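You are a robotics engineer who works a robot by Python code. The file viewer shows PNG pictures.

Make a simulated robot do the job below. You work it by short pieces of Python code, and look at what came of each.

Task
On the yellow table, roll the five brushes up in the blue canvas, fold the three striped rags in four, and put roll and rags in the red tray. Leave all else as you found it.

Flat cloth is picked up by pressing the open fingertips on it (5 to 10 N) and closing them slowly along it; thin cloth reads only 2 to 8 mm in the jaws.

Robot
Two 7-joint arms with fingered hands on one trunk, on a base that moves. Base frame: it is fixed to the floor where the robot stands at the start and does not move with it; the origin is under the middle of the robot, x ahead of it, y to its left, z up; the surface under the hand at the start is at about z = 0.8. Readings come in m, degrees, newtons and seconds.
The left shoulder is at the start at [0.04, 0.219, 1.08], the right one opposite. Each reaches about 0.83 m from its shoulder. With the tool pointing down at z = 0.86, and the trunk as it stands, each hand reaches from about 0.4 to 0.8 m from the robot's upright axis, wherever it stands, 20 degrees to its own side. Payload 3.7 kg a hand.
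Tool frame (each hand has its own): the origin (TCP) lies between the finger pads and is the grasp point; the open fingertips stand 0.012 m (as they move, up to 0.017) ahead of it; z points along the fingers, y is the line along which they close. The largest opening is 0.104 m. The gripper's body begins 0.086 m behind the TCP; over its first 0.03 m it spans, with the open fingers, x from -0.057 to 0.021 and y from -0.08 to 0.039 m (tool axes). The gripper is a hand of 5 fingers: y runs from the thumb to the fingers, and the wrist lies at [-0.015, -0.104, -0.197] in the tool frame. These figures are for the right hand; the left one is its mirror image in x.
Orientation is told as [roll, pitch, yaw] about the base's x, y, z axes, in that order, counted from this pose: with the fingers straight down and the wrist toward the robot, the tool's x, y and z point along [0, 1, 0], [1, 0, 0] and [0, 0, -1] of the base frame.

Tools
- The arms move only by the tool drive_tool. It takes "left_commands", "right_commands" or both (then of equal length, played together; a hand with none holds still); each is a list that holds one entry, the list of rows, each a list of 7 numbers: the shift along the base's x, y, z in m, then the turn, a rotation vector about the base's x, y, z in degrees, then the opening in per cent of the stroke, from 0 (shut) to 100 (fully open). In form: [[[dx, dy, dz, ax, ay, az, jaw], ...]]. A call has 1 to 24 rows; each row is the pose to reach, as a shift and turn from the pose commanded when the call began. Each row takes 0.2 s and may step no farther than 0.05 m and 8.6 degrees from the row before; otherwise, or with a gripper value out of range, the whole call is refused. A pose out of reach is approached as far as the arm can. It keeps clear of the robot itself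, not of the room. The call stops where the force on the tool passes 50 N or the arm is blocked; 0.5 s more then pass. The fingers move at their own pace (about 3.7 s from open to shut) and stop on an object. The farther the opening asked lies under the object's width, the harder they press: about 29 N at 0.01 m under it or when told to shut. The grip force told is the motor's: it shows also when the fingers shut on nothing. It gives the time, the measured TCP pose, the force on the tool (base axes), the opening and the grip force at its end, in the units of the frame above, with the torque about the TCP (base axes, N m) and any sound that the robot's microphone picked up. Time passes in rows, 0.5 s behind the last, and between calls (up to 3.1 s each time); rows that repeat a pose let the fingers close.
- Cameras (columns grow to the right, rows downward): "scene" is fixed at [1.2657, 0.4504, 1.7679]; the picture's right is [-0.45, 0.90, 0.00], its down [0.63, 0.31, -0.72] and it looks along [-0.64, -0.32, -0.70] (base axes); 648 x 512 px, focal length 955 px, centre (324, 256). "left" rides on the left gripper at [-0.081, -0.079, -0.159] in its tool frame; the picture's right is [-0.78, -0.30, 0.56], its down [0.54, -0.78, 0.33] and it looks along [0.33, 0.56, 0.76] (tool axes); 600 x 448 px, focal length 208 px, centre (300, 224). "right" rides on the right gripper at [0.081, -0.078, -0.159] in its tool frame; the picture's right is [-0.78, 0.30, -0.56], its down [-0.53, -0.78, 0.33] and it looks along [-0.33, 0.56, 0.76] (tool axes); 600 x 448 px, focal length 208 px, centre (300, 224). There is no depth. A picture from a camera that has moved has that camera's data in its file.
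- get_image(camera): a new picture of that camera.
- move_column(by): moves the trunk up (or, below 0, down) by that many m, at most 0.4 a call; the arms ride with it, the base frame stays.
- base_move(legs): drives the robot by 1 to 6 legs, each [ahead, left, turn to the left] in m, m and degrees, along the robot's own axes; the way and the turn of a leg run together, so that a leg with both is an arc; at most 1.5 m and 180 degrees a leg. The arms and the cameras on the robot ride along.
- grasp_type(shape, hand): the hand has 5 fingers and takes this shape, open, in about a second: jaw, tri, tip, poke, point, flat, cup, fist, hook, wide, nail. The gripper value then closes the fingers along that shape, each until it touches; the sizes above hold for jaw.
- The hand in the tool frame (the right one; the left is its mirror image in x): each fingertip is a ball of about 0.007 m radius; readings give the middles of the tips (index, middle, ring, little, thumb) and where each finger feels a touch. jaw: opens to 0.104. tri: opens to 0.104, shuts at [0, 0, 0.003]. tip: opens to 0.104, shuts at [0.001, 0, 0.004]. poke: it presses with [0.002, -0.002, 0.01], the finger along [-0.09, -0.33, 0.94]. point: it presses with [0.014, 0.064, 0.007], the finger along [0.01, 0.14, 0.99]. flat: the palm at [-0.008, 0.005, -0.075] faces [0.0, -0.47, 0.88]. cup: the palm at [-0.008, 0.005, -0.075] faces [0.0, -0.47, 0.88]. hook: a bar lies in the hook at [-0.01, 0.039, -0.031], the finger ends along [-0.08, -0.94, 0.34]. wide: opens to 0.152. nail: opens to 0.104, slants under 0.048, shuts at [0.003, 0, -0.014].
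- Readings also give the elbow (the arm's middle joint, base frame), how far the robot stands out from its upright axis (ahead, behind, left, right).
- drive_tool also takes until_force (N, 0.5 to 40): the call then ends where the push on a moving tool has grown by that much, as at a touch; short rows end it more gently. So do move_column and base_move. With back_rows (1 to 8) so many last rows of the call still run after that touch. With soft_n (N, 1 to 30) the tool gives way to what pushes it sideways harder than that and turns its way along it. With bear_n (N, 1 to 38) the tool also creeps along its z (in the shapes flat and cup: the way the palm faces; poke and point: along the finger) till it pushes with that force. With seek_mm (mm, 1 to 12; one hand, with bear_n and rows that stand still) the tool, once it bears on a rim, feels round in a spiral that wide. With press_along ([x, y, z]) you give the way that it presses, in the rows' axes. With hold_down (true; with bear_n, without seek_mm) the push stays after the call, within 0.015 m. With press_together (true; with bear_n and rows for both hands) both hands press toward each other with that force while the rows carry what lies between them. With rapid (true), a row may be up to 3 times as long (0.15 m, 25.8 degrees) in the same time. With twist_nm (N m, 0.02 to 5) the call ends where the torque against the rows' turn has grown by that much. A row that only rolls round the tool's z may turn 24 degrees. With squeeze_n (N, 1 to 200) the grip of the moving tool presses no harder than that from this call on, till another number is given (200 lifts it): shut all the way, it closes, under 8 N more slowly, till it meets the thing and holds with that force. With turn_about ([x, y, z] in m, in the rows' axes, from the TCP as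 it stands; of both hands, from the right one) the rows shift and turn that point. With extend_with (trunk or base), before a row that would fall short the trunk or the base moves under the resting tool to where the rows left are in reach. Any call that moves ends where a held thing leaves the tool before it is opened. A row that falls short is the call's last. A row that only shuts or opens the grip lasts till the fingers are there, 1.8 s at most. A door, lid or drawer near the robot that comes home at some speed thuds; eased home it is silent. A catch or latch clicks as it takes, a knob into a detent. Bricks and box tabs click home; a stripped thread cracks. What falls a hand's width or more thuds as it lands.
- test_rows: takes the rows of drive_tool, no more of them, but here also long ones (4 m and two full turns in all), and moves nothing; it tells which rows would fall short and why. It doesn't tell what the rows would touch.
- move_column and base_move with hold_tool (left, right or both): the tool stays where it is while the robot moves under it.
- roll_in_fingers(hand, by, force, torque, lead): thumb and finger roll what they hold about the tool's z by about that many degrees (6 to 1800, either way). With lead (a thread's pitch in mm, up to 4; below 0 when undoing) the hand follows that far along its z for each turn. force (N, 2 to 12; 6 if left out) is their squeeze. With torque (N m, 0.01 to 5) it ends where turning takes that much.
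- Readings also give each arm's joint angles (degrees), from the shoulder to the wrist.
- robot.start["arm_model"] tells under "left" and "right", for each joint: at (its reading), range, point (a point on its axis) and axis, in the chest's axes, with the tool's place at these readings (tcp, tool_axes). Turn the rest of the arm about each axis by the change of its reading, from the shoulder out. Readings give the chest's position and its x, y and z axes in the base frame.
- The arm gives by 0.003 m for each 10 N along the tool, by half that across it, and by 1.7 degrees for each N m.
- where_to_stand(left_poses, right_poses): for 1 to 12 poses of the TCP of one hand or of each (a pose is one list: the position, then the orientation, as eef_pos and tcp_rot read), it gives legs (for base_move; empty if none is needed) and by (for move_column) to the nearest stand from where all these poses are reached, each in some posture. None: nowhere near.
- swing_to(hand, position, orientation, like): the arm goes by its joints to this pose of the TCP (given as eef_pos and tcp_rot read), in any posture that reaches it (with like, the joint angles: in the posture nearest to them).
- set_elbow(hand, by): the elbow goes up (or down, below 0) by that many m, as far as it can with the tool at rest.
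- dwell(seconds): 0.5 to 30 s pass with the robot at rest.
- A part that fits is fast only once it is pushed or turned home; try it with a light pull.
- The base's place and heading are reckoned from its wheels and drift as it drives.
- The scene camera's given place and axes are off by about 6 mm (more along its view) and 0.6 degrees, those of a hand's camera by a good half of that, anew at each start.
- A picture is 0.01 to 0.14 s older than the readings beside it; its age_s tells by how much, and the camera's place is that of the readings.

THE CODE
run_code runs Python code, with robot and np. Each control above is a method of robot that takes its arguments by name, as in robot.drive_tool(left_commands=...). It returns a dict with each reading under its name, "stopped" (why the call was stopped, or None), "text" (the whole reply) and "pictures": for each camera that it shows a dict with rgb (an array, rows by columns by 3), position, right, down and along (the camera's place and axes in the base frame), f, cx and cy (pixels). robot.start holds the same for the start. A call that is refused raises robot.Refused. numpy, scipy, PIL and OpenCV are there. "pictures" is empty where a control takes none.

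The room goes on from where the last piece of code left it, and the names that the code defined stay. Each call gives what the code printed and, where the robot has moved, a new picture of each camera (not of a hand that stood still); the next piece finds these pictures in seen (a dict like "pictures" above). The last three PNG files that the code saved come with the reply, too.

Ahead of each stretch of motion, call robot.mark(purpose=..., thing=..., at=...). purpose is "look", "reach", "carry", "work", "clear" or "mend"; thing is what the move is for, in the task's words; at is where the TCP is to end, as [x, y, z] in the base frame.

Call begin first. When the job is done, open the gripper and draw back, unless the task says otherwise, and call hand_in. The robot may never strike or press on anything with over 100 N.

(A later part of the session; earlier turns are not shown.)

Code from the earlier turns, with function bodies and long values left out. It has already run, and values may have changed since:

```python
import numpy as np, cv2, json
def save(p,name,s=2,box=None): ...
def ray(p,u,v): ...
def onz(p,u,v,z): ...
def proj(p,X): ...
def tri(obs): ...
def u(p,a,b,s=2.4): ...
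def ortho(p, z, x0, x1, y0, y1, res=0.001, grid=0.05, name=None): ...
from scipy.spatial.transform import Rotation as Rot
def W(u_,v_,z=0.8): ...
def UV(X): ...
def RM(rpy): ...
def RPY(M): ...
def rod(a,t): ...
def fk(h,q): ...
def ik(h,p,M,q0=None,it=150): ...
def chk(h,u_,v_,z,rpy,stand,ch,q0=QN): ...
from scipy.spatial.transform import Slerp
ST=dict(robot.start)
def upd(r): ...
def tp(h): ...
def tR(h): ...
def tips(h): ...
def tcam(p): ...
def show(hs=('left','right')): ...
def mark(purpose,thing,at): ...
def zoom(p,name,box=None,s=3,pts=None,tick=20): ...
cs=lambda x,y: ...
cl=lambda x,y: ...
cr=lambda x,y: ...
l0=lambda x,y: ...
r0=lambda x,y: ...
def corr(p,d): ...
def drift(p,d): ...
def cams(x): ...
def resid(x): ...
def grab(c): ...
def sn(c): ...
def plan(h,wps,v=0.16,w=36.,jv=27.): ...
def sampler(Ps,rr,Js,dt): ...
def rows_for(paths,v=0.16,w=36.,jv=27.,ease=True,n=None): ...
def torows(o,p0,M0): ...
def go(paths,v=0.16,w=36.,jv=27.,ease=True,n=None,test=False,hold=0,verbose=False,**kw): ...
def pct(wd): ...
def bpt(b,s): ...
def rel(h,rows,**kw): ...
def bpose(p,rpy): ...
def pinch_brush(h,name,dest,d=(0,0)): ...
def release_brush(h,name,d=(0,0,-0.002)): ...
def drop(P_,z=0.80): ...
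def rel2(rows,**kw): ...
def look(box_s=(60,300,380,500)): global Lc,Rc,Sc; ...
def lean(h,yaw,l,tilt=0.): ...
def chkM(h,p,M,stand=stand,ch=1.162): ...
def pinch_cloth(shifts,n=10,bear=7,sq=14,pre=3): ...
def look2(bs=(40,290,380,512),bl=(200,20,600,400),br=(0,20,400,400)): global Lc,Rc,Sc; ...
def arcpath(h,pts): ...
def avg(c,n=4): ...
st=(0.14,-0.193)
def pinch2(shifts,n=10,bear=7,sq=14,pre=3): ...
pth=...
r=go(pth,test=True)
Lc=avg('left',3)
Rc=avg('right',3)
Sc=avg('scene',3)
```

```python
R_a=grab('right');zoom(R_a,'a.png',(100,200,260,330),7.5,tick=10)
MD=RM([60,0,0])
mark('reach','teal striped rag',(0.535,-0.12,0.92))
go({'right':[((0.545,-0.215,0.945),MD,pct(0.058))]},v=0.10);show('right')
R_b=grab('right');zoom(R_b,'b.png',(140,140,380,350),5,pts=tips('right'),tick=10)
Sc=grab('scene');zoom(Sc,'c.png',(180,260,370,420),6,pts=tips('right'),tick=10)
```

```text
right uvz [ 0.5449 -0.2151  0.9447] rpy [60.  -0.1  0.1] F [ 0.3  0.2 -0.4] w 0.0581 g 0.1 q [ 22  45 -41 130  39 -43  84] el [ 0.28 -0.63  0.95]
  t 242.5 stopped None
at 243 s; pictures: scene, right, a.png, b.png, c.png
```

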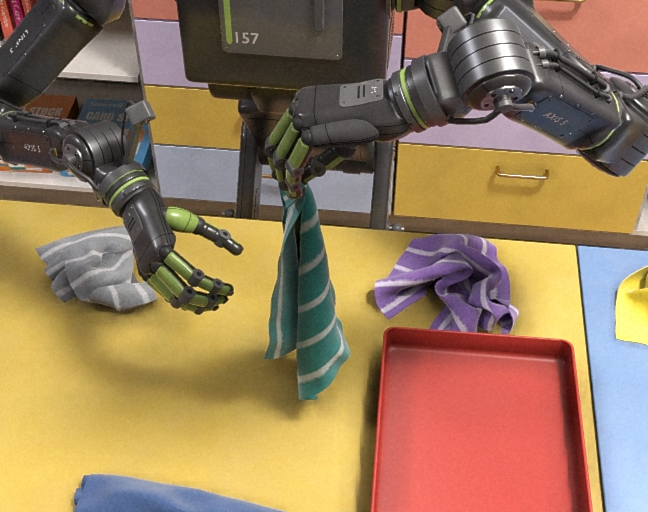

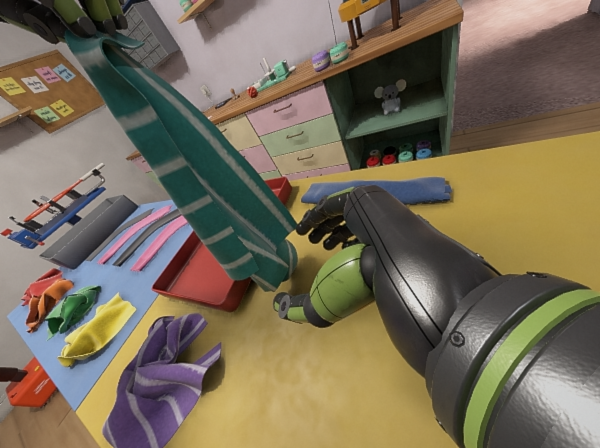

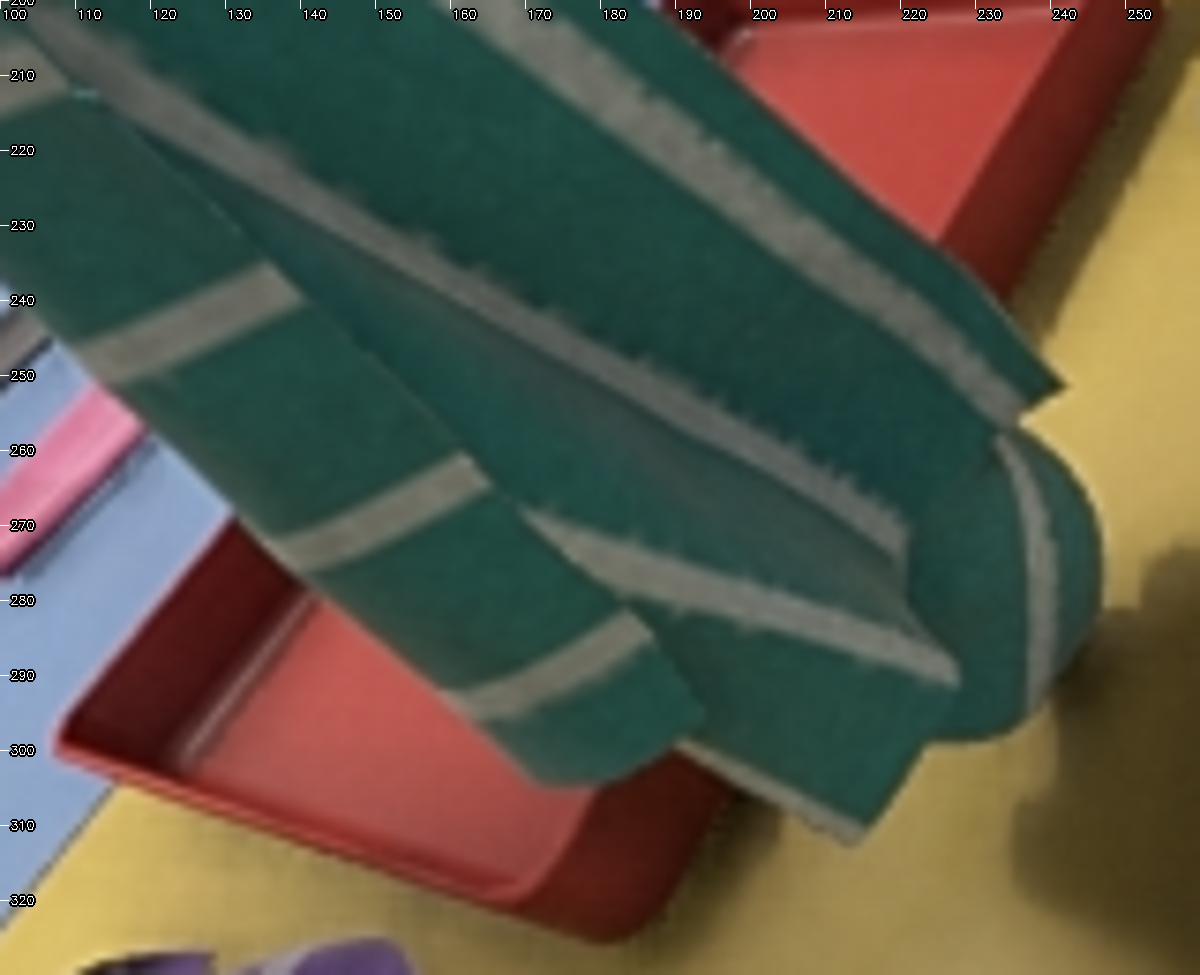

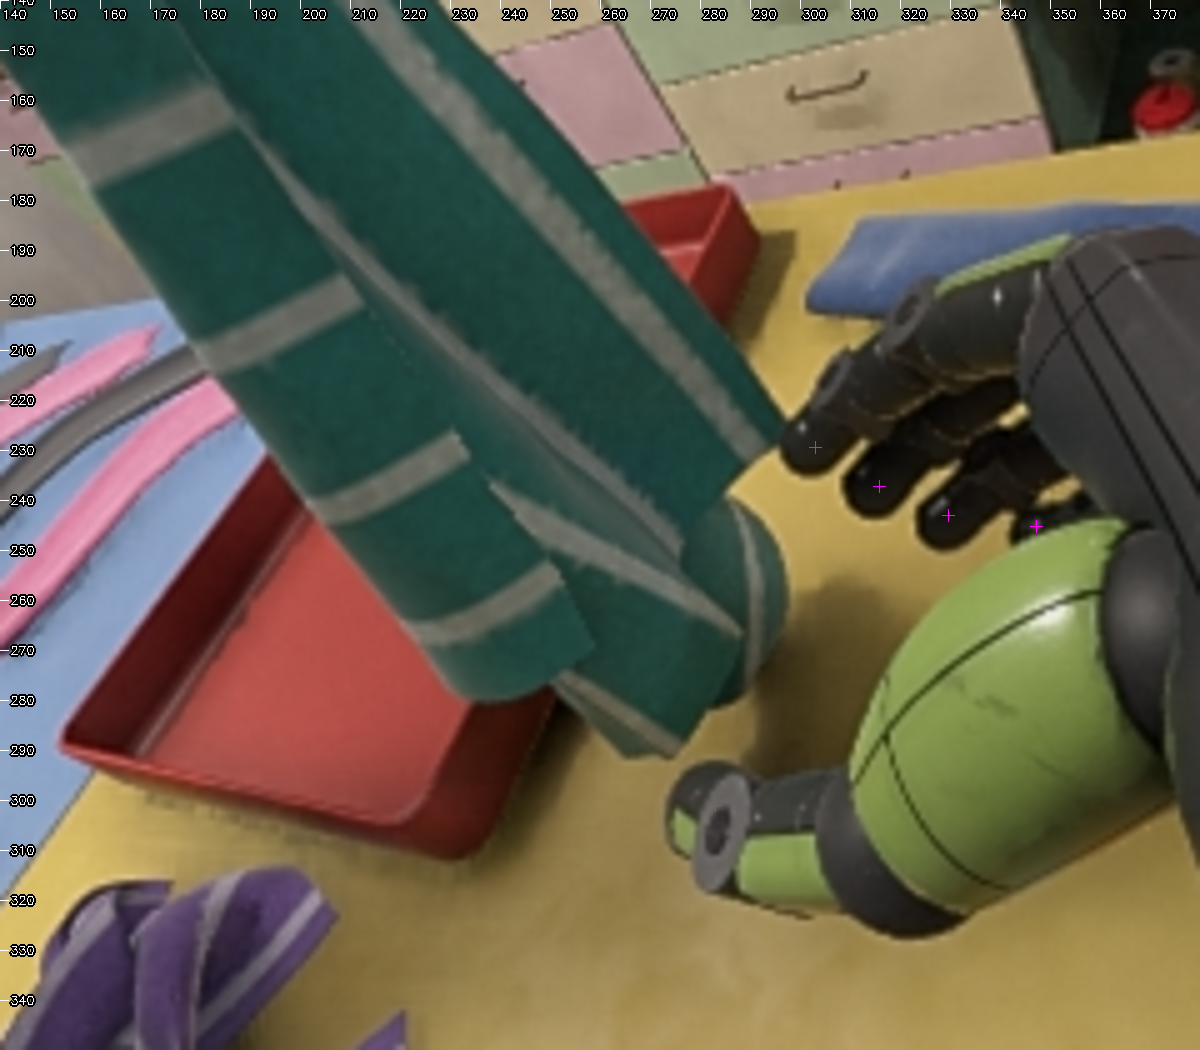

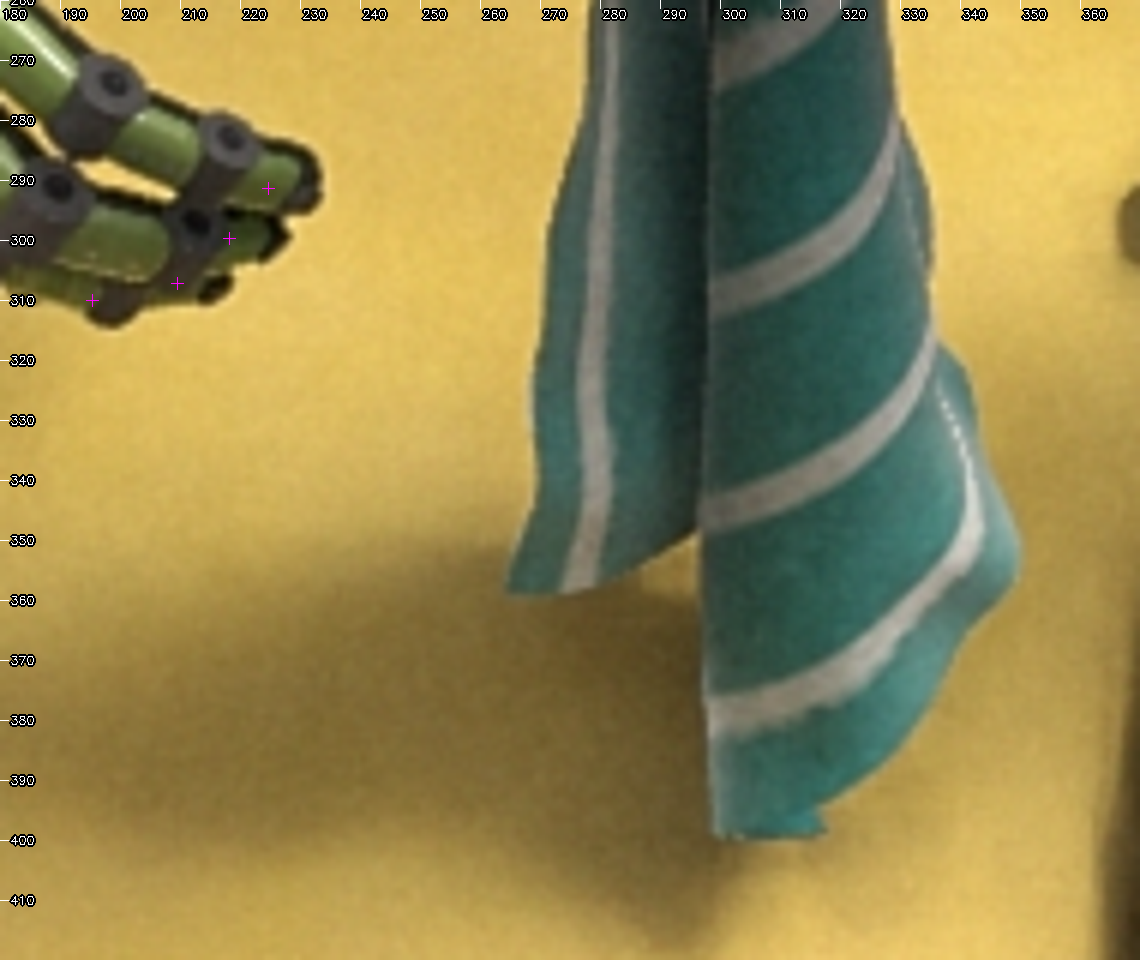

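```python
for nm,a,b in [('D',(194,296),(258.5,270)),('s7',(185,283),(250.5,254.5)),('s6',(163.5,262.5),(232,228.5)),('s5',(138,237),(210,197.5)),('s7back',(161,294),(224,267)),('s6back',(138.5,274.5),(203,242)),('bottom',(174,305),(238,280.5)),('E3s4',(214,311.5),(275,290.5)),('E3s3',(227.5,290),(288,266)),('E3s2',(221,273),(276,250)),('B',(242,251.5),(297.5,225.5))]:
    print(nm,tri([(R_a,*a),(R_b,*b)]))
print(tri([(Sc,264,359),(R_b,297.5,225.5)]))
```

```text
D (array([ 0.5452, -0.1436,  0.911 ]), array([0.0003, 0.0003]))
s7 (array([ 0.5534, -0.142 ,  0.9329]), array([0.0004, 0.0004]))
s6 (array([ 0.5606, -0.141 ,  0.9727]), array([0.0006, 0.0006]))
s5 (array([ 0.5689, -0.1379,  1.0108]), array([0.0004, 0.0004]))
s7back (array([ 0.5339, -0.1108,  0.9316]), array([0.0009, 0.0009]))
s6back (array([ 0.5421, -0.1088,  0.971 ]), array([0.0017, 0.0017]))
bottom (array([ 0.5279, -0.1219,  0.9129]), array([0., 0.]))
E3s4 (array([ 0.5401, -0.1428,  0.8631]), array([0., 0.]))
E3s3 (array([ 0.5713, -0.1581,  0.8758]), array([0.0008, 0.0008]))
E3s2 (array([ 0.595 , -0.1272,  0.875 ]), array([0.0014, 0.0014]))
B (array([ 0.6314, -0.1575,  0.8875]), array([0.0019, 0.0019]))
(array([ 0.6304, -0.1565,  0.8906]), array([0.0012, 0.0012]))
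at 243 s; pictures: none, as the robot has not moved
```

```python
MD=RM([62,0,24]);G=np.array([0.5395,-0.1245,0.930]);Pg=G-0.007*MD[:,1]
pth={'right':[(Pg-0.05*MD[:,2],MD,pct(0.032)),(Pg,MD,pct(0.032))]}
r=go(pth,test=True)
if 'every row' in r['text']:
    go(pth,v=0.06,w=25);show('right')
Rc=grab('right');zoom(Rc,'a.png',(180,150,380,350),6,tick=10)
Lc=grab('left');zoom(Lc,'b.png',(310,200,500,400),6,tick=10)
Sc=grab('scene');zoom(Sc,'c.png',(200,240,370,420),6,tick=10)
```

```text
8 rows: every row is in reach
right fingertips at the last pose, as now bent (base frame): [[0.567, 0.085, 0.934], [0.573, 0.079, 0.919], [0.581, 0.072, 0.906], [0.595, 0.06, 0.899], [0.517, 0.032, 0.929]]
right uvz [ 0.5334 -0.128   0.9305] rpy [62.1  0.1 23.7] F [ 0.6  0.1 -0.4] w 0.0316 g 0.1 q [ 40  36 -58 113  72 -35  52] el [ 0.36 -0.58  0.96]
  t 245.7 stopped None
at 246 s; pictures: scene, right, a.png, b.png, c.png
```

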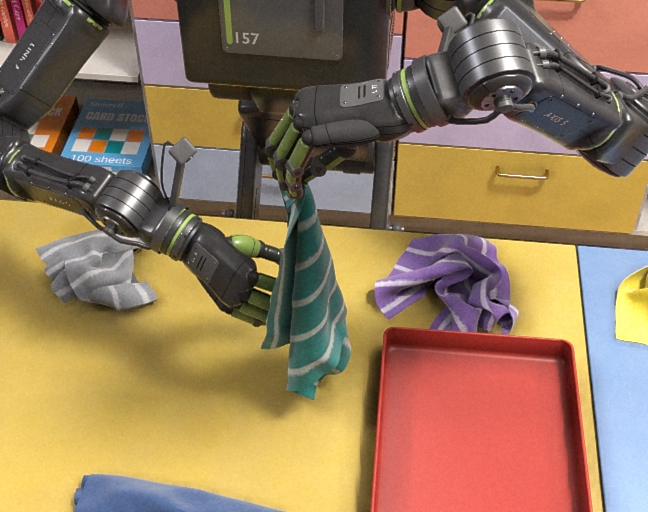

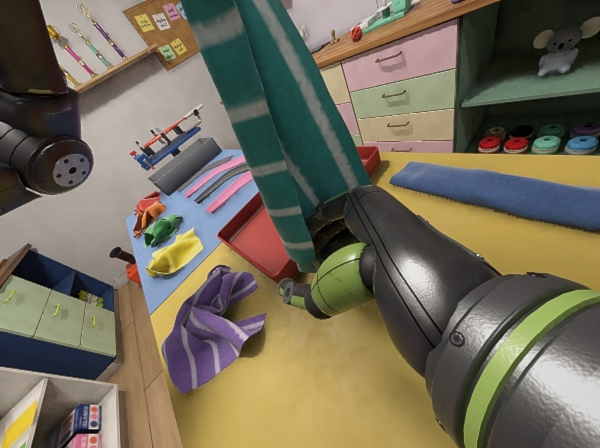

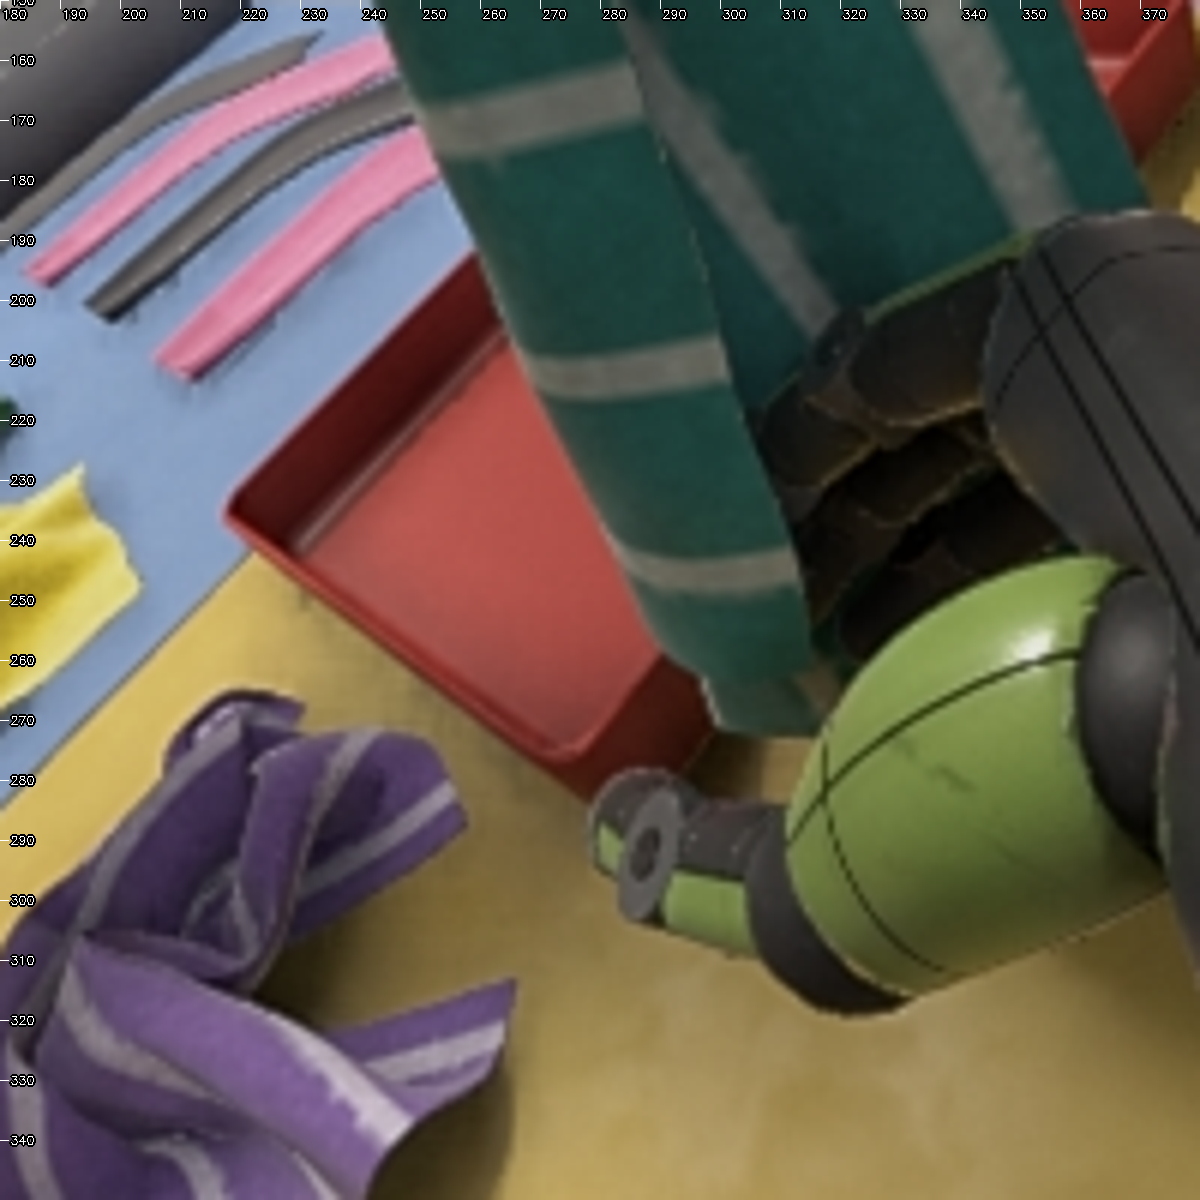

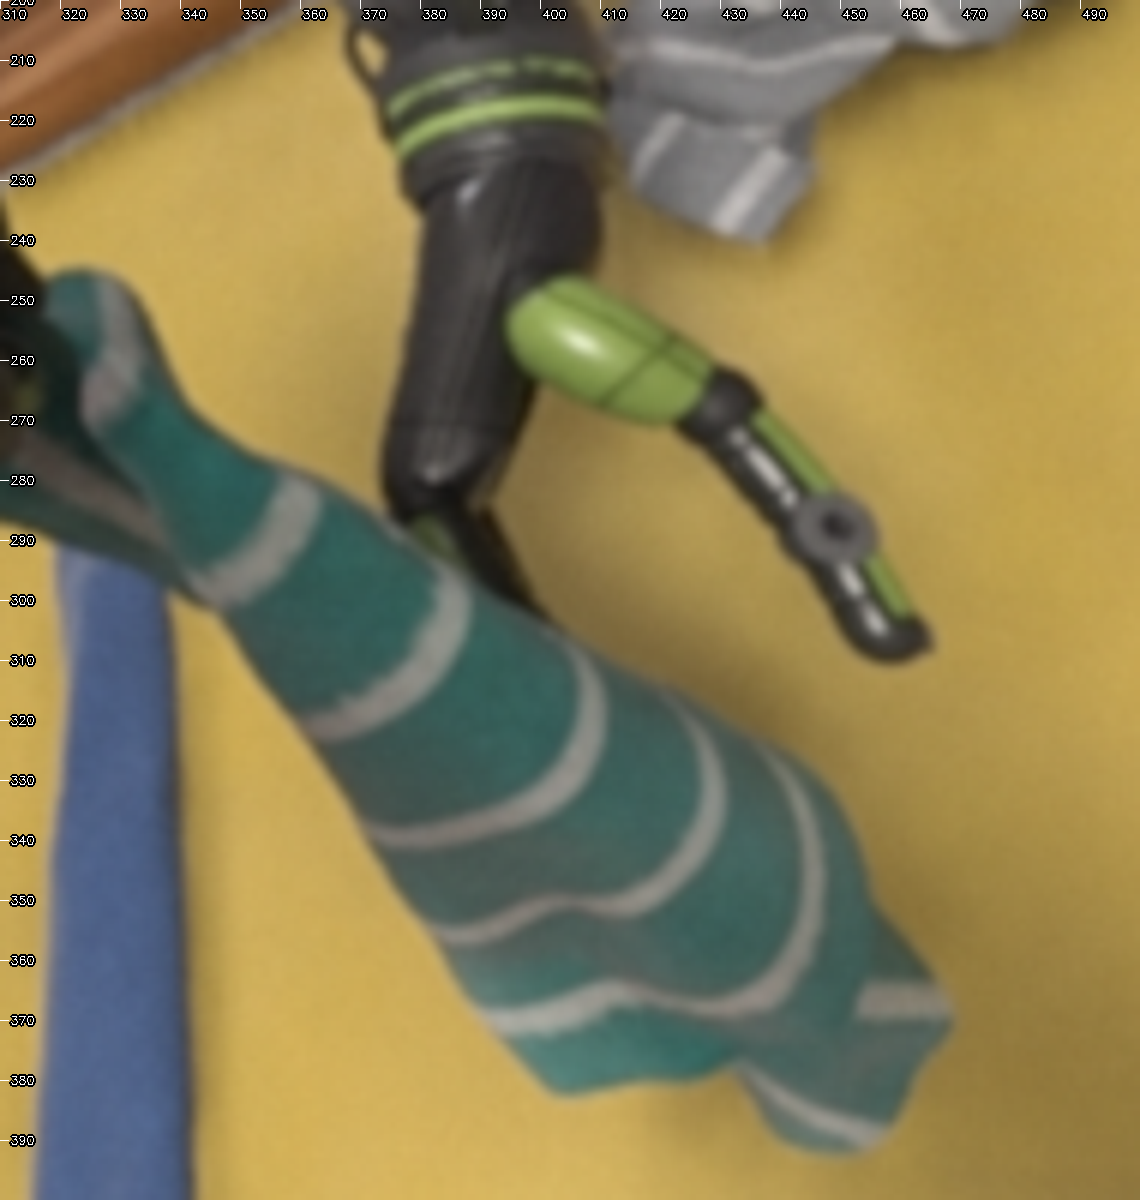

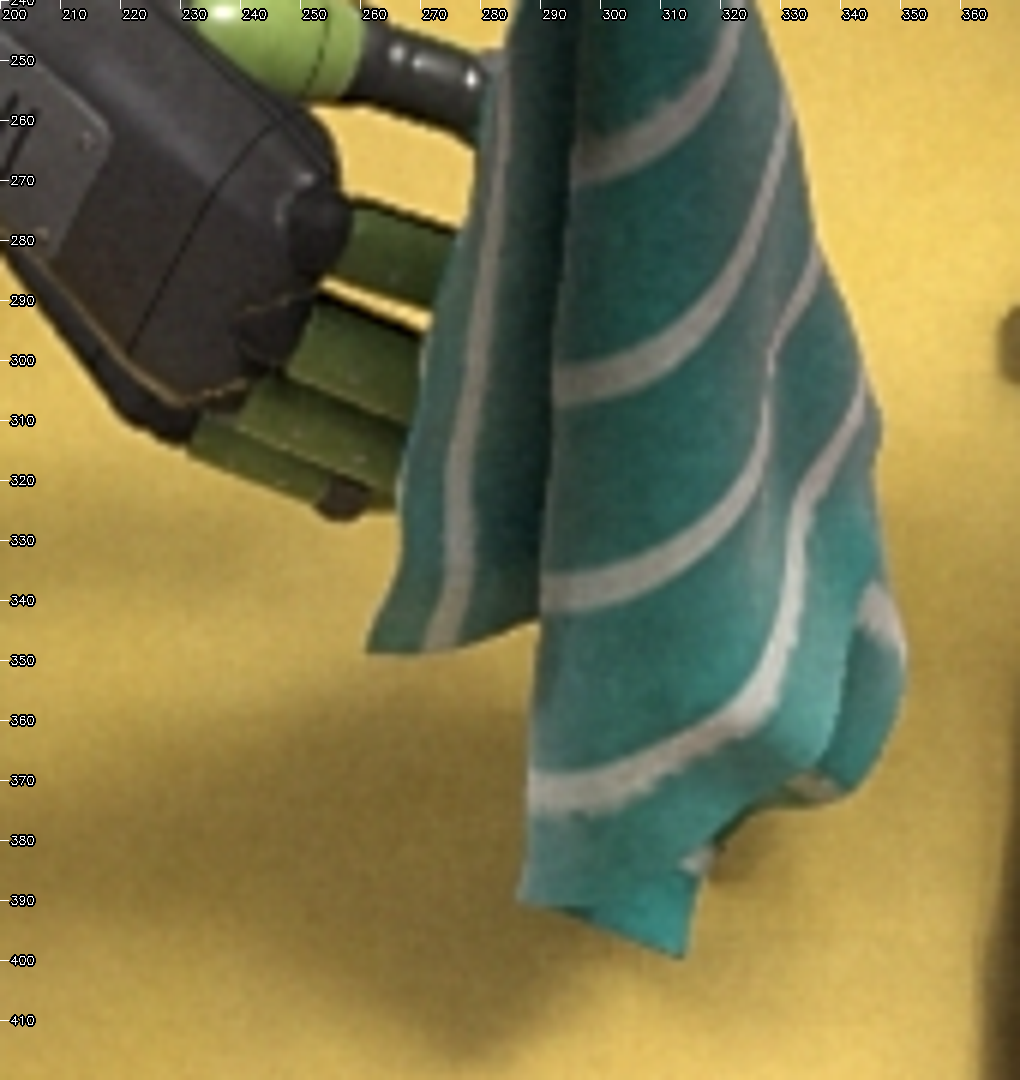

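```python
p0=tp('right');p1=p0+0.006*MD[:,1]+0.005*MD[:,2]
go({'right':[(p1,None,0.0)]},n=7,hold=2,squeeze_n=14);show('right')
print(np.array(ST['right_fingertips']).round(4).tolist())
Rc=grab('right');zoom(Rc,'a.png',(200,150,380,330),6.5,tick=10)
Lc=grab('left');zoom(Lc,'b.png',(310,200,500,400),6,tick=10)
```

```text
right uvz [ 0.5368 -0.1215  0.9283] rpy [62.2  0.1 23.7] F [ 0.6  0.2 -0.2] w 0.0041 g 14.3 q [ 40  35 -59 112  72 -35  52] el [ 0.36 -0.58  0.96]
  t 248.1 stopped None
[[0.0056, 0.0079, 0.0026], [-0.0117, 0.0047, 0.0019], [-0.0284, 0.0028, -0.0001], [-0.0419, 0.0053, -0.0116], [-0.0005, -0.0057, 0.0009]]
at 248 s; pictures: scene, right, a.png, b.png
```

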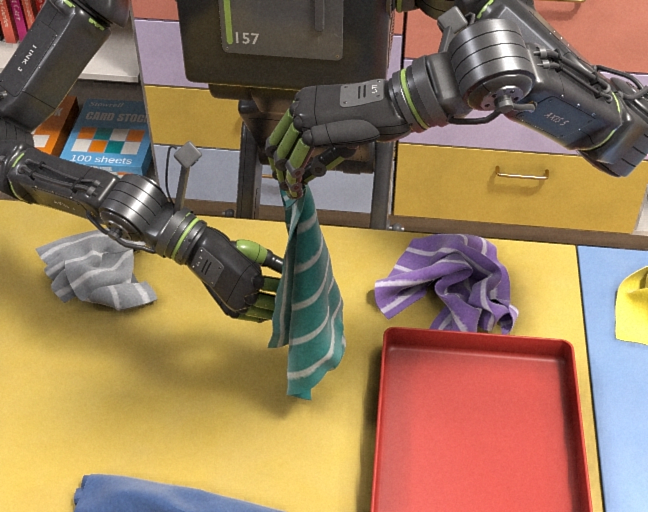

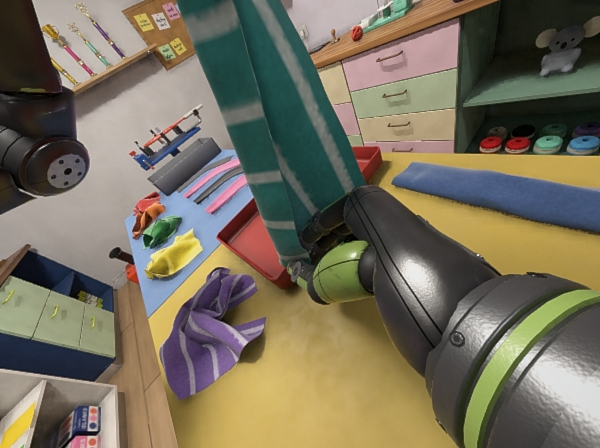

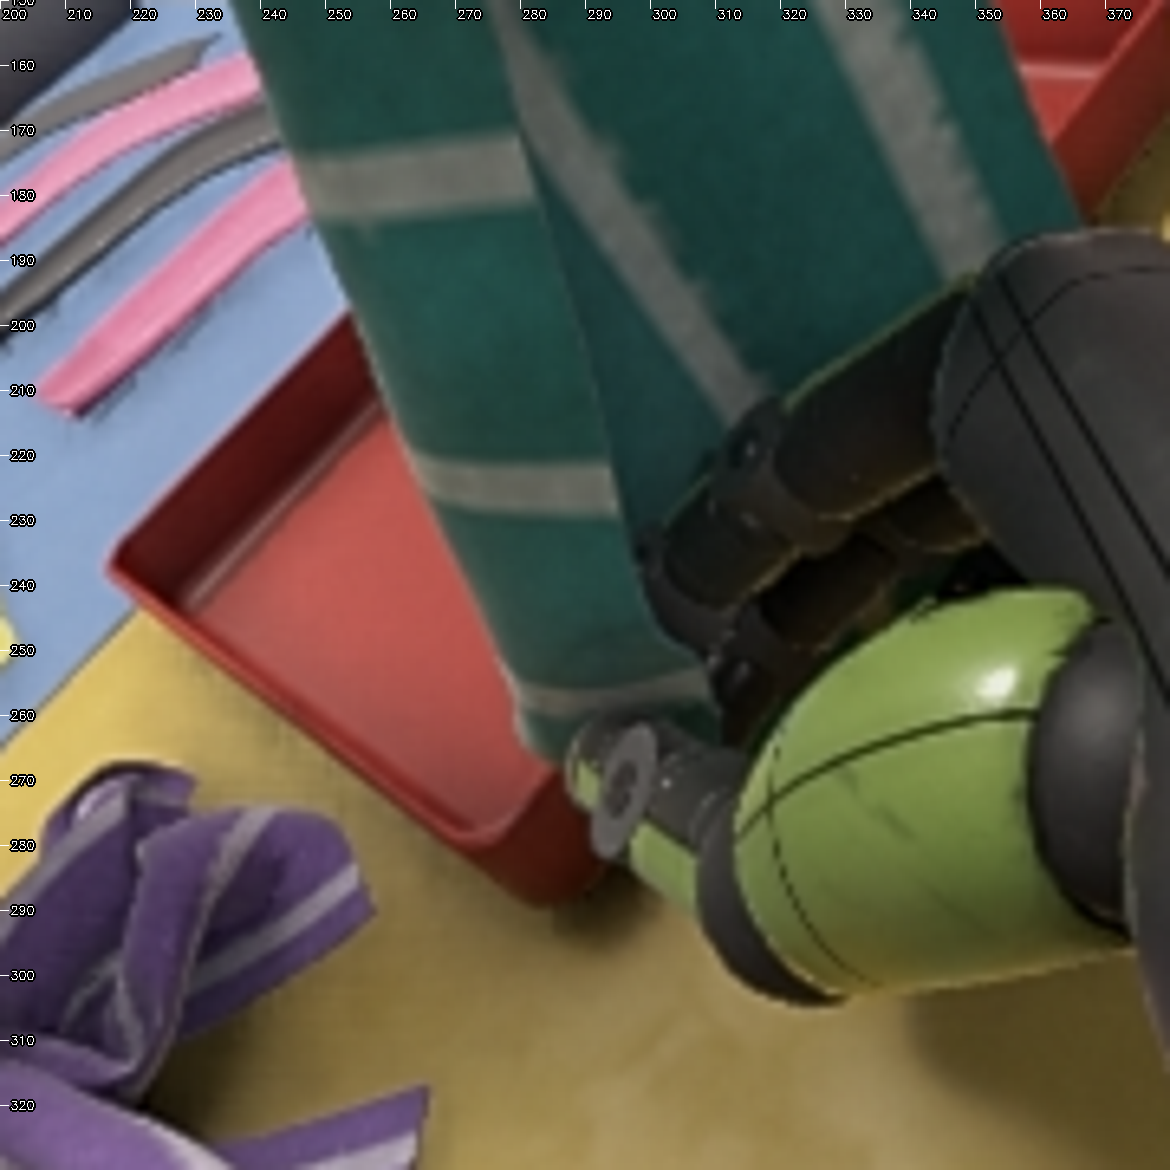

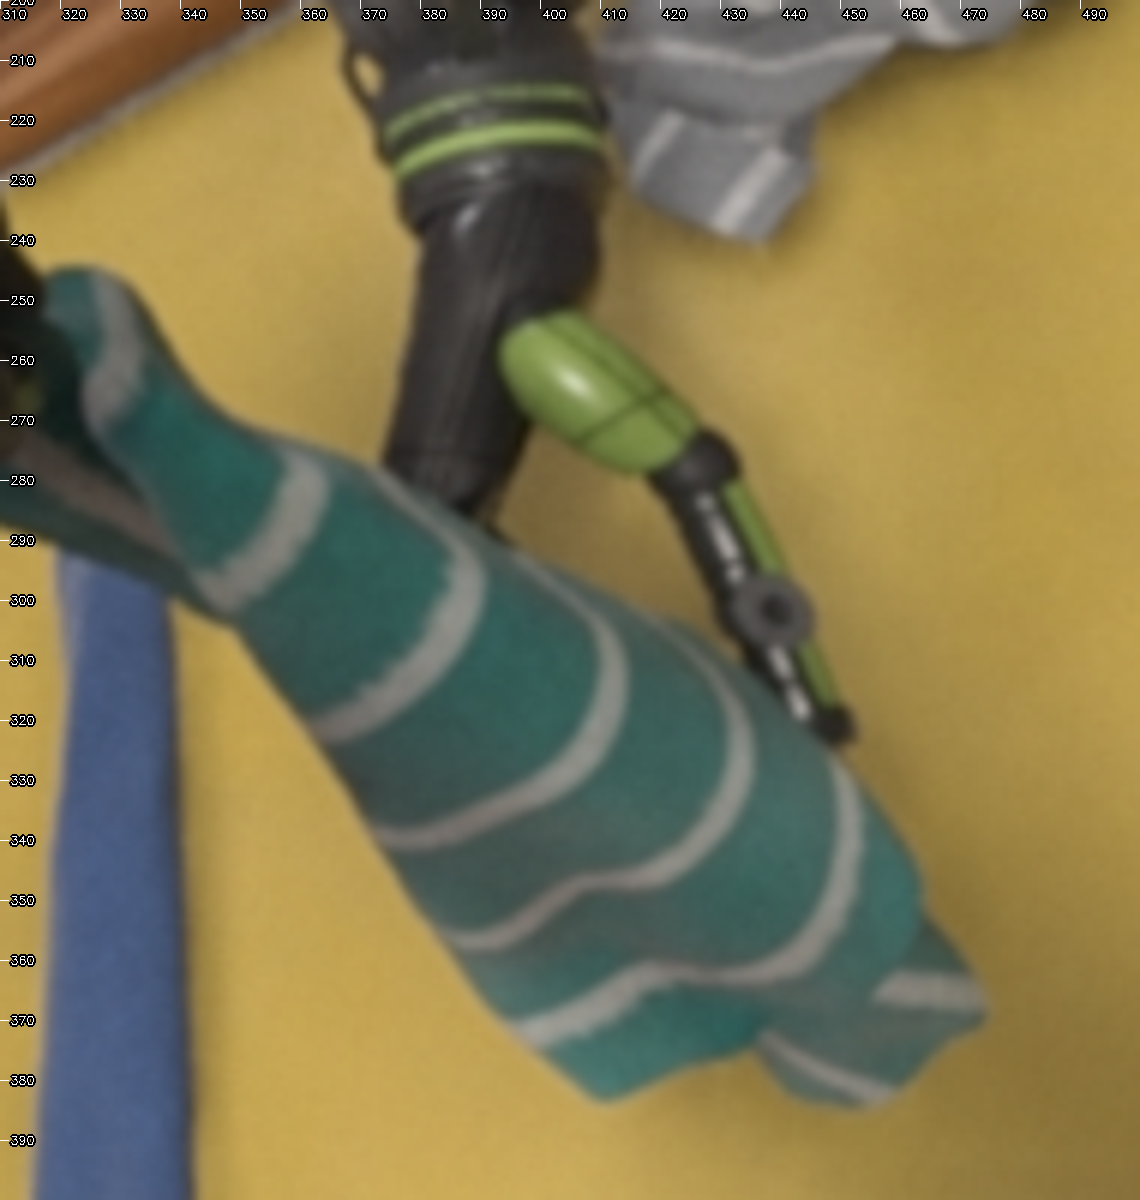

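```python
def slerpM(A_,B_,t): return Slerp([0,1],Rot.from_matrix([A_,B_]))(t).as_matrix()
def pairpath(mids,d1,L1,ML1,MR1,ts=(0.25,0.5,0.75,1.0)):
    pl_,pr_=tp('left'),tp('right');d0=pr_-pl_;L0=np.linalg.norm(d0);d0/=L0;d1=np.array(d1,float);d1/=np.linalg.norm(d1)
    om=np.arccos(np.clip(d0@d1,-1,1));out={'left':[],'right':[]}
    for t,m in zip(ts,mids):
        dd=(np.sin((1-t)*om)*d0+np.sin(t*om)*d1)/np.sin(om);L_=L0+(L1-L0)*min(1,t*3)
        out['left'].append((np.array(m)-dd*L_/2,slerpM(tR('left'),ML1,t),None));out['right'].append((np.array(m)+dd*L_/2,slerpM(tR('right'),MR1,t),None))
    return out
pth=pairpath([(0.59,-0.15,1.06),(0.62,-0.18,1.08),(0.655,-0.205,1.08),(0.68,-0.215,1.07)],(0,-1,0),0.220,lean('left',-12,20),lean('right',12,20))
r=go(pth,test=True)
if 'every row' in r['text']:
    mark('work','teal striped rag',(0.68,-0.325,1.07))
    go(pth,v=0.13,w=30);show()
Lc=grab('left');Rc=grab('right');Sc=grab('scene')
zoom(Lc,'a.png',(220,100,600,448),3.2);zoom(Rc,'b.png',(0,100,380,448),3.2);zoom(Sc,'c.png',(60,200,400,500),3.8)
```

```text
12 rows: every row is in reach
left fingertips at the last pose, as now bent (base frame): [[0.688, 0.12, 1.069], [0.684, 0.137, 1.071], [0.677, 0.153, 1.074], [0.673, 0.167, 1.087], [0.674, 0.124, 1.068]]
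right fingertips at the last pose, as now bent (base frame): [[0.753, -0.072, 1.069], [0.759, -0.088, 1.07], [0.766, -0.104, 1.073], [0.771, -0.117, 1.086], [0.746, -0.085, 1.067]]
left uvz [ 0.6795 -0.1057  1.0702] rpy [  4.5 -19.2 -13. ] F [-0.1  0.4  0.4] w 0.0035 g 13.9 q [ 82  36 -68 116  40 -85  58] el [0.44 0.2  1.13]
right uvz [ 0.6797 -0.3244  1.0691] rpy [ -4.7 -19.4  12.9] F [ 0.2  0.3 -0.1] w 0.0043 g 13.8 q [ 77  43 -61 118  41 -82  52] el [ 0.42 -0.61  1.11]
  t 252.3 stopped None
at 253 s; pictures: scene, right, left, a.png, b.png, c.png
```

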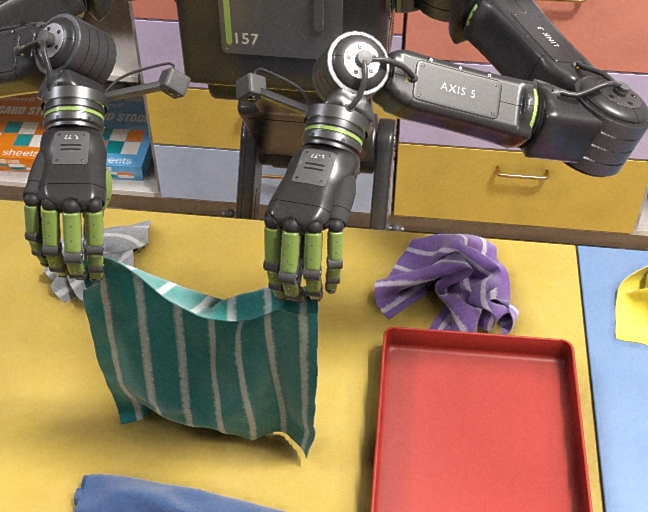

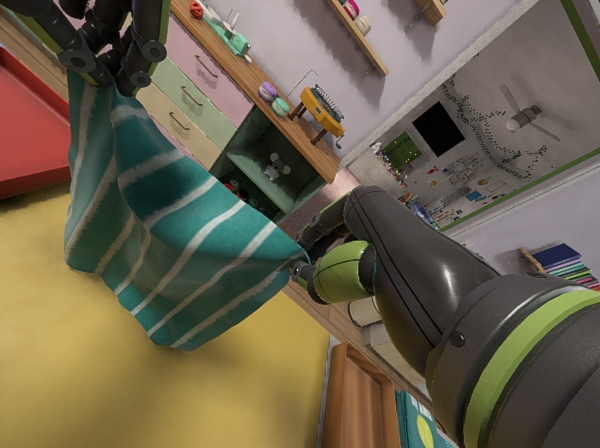

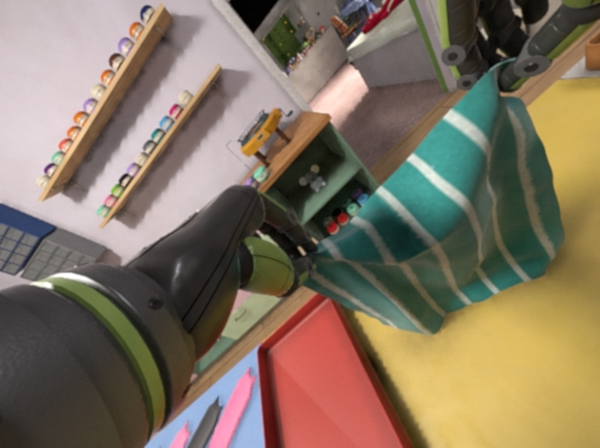

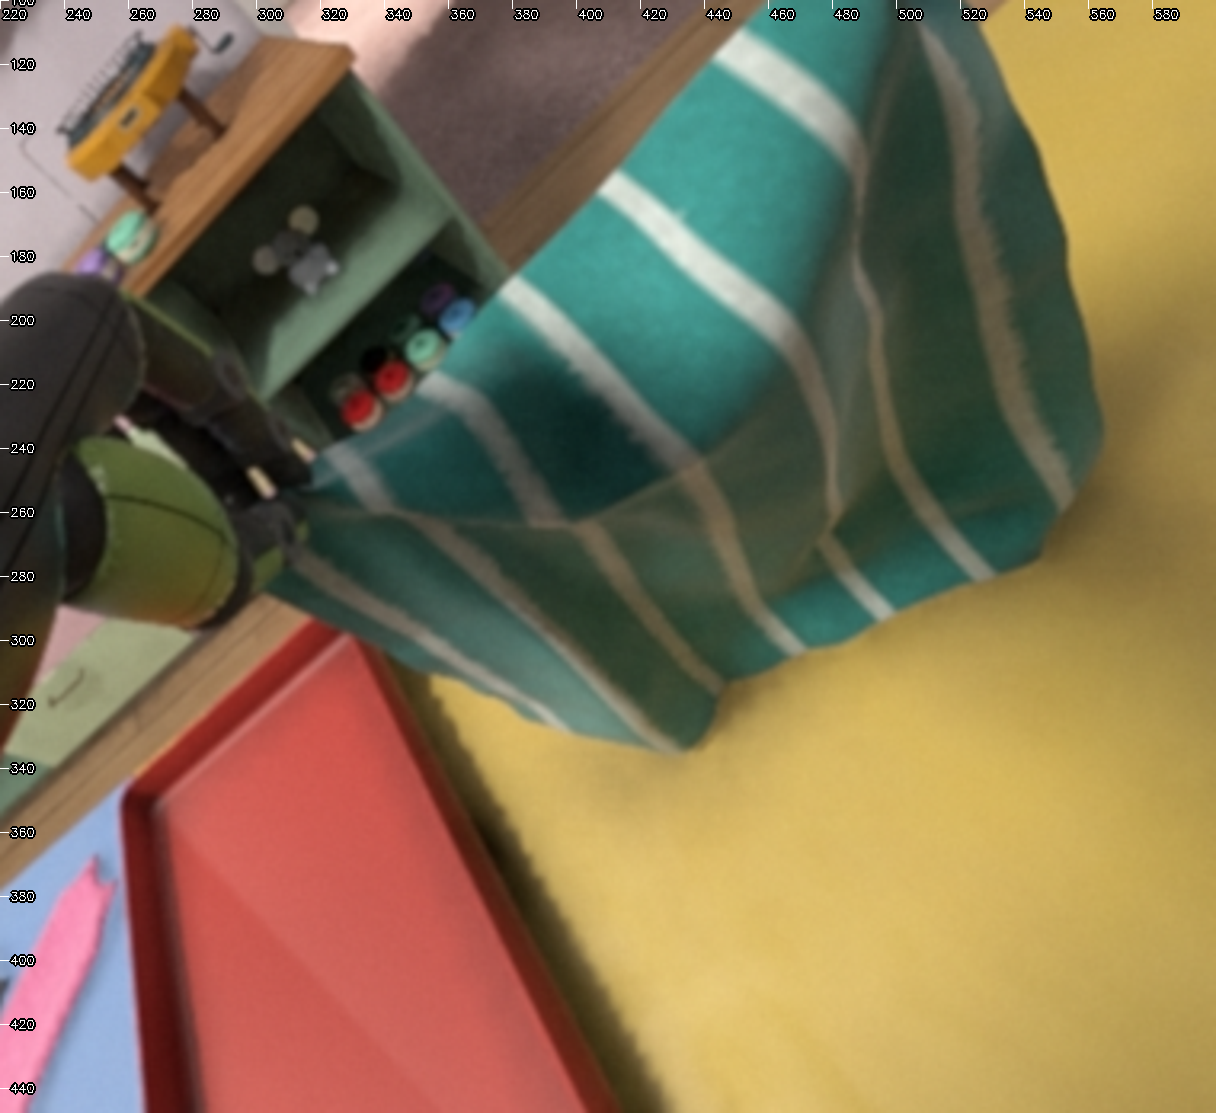

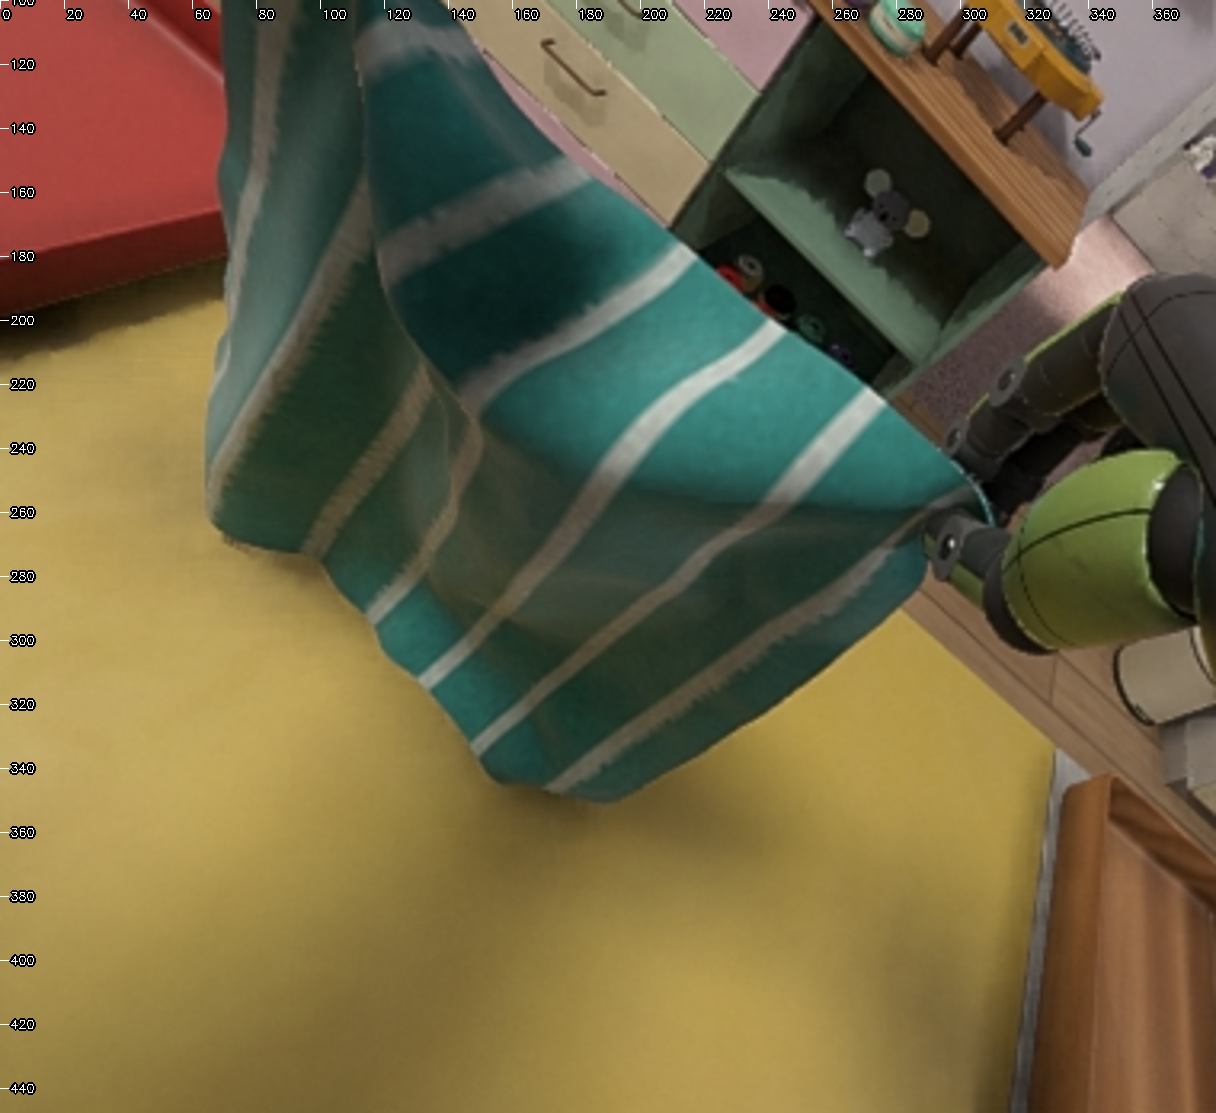

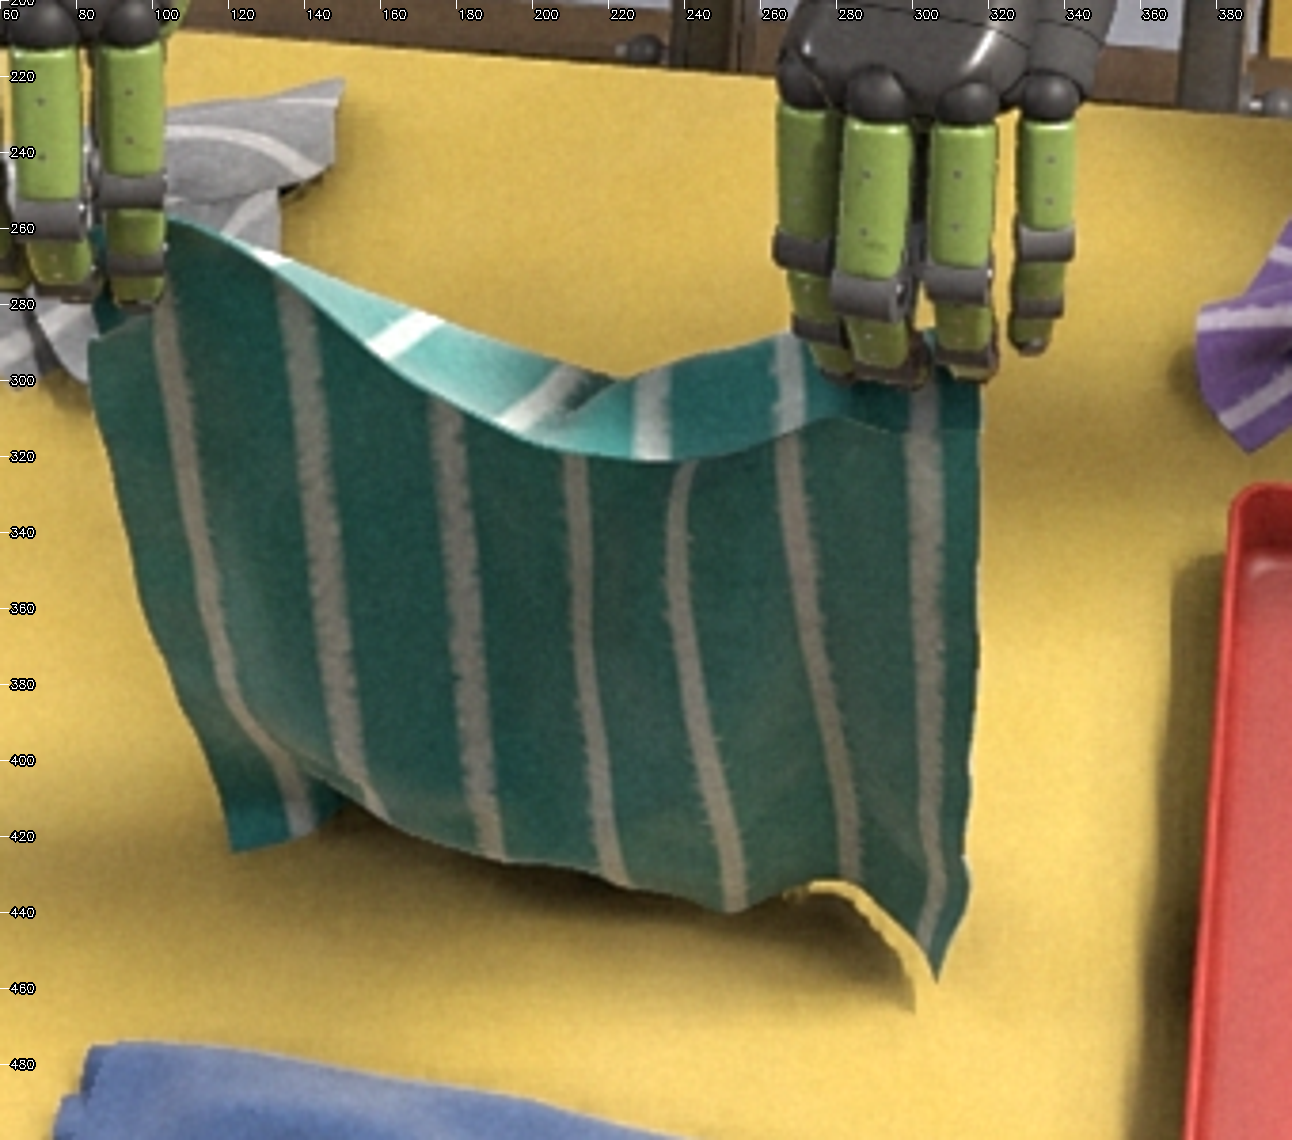

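```python
def both(pts,vc,sep):
    "pts: (u,z,yaw,lean)"
    return {'left':[((u_,vc+sep/2,z_),lean('left',-y_,l_),None) for u_,z_,y_,l_ in pts],'right':[((u_,vc-sep/2,z_),lean('right',y_,l_),None) for u_,z_,y_,l_ in pts]}
pth=both([(0.715,1.10,12,18),(0.725,1.10,12,16),(0.68,1.055,14,12),(0.60,0.985,20,5),(0.515,0.92,26,0)],-0.215,0.232)
r=go(pth,test=True)
if 'every row' in r['text']:
    mark('work','teal striped rag',(0.515,-0.33,0.92))
    go(pth,v=0.11,w=30);show()
Lc=grab('left');Rc=grab('right');Sc=grab('scene')
zoom(Lc,'a.png',(220,60,600,408),3.2);zoom(Rc,'b.png',(0,60,380,408),3.2);zoom(Sc,'c.png',(60,220,400,512),3.8)
```

```text
12 rows: every row is in reach
left fingertips at the last pose, as now bent (base frame): [[0.528, 0.069, 0.916], [0.528, 0.087, 0.917], [0.526, 0.104, 0.92], [0.53, 0.119, 0.932], [0.516, 0.076, 0.919]]
right fingertips at the last pose, as now bent (base frame): [[0.597, -0.133, 0.918], [0.607, -0.146, 0.919], [0.618, -0.16, 0.921], [0.629, -0.168, 0.933], [0.592, -0.146, 0.92]]
left uvz [ 0.5156 -0.0986  0.9198] rpy [ -0.4   0.1 -25.9] F [0.2 0.3 0.3] w 0.0035 g 14.0 q [ 65  48 -74 137  45 -81  60] el [0.39 0.25 1.07]
right uvz [ 0.515  -0.3317  0.9204] rpy [ 0.1  0.1 26.2] F [ 0.1 -0.1 -0.1] w 0.0043 g 14.0 q [ 58  57 -65 139  48 -77  51] el [ 0.34 -0.67  1.07]
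  t 256.6 stopped None
at 257 s; pictures: scene, right, left, a.png, b.png, c.png
```

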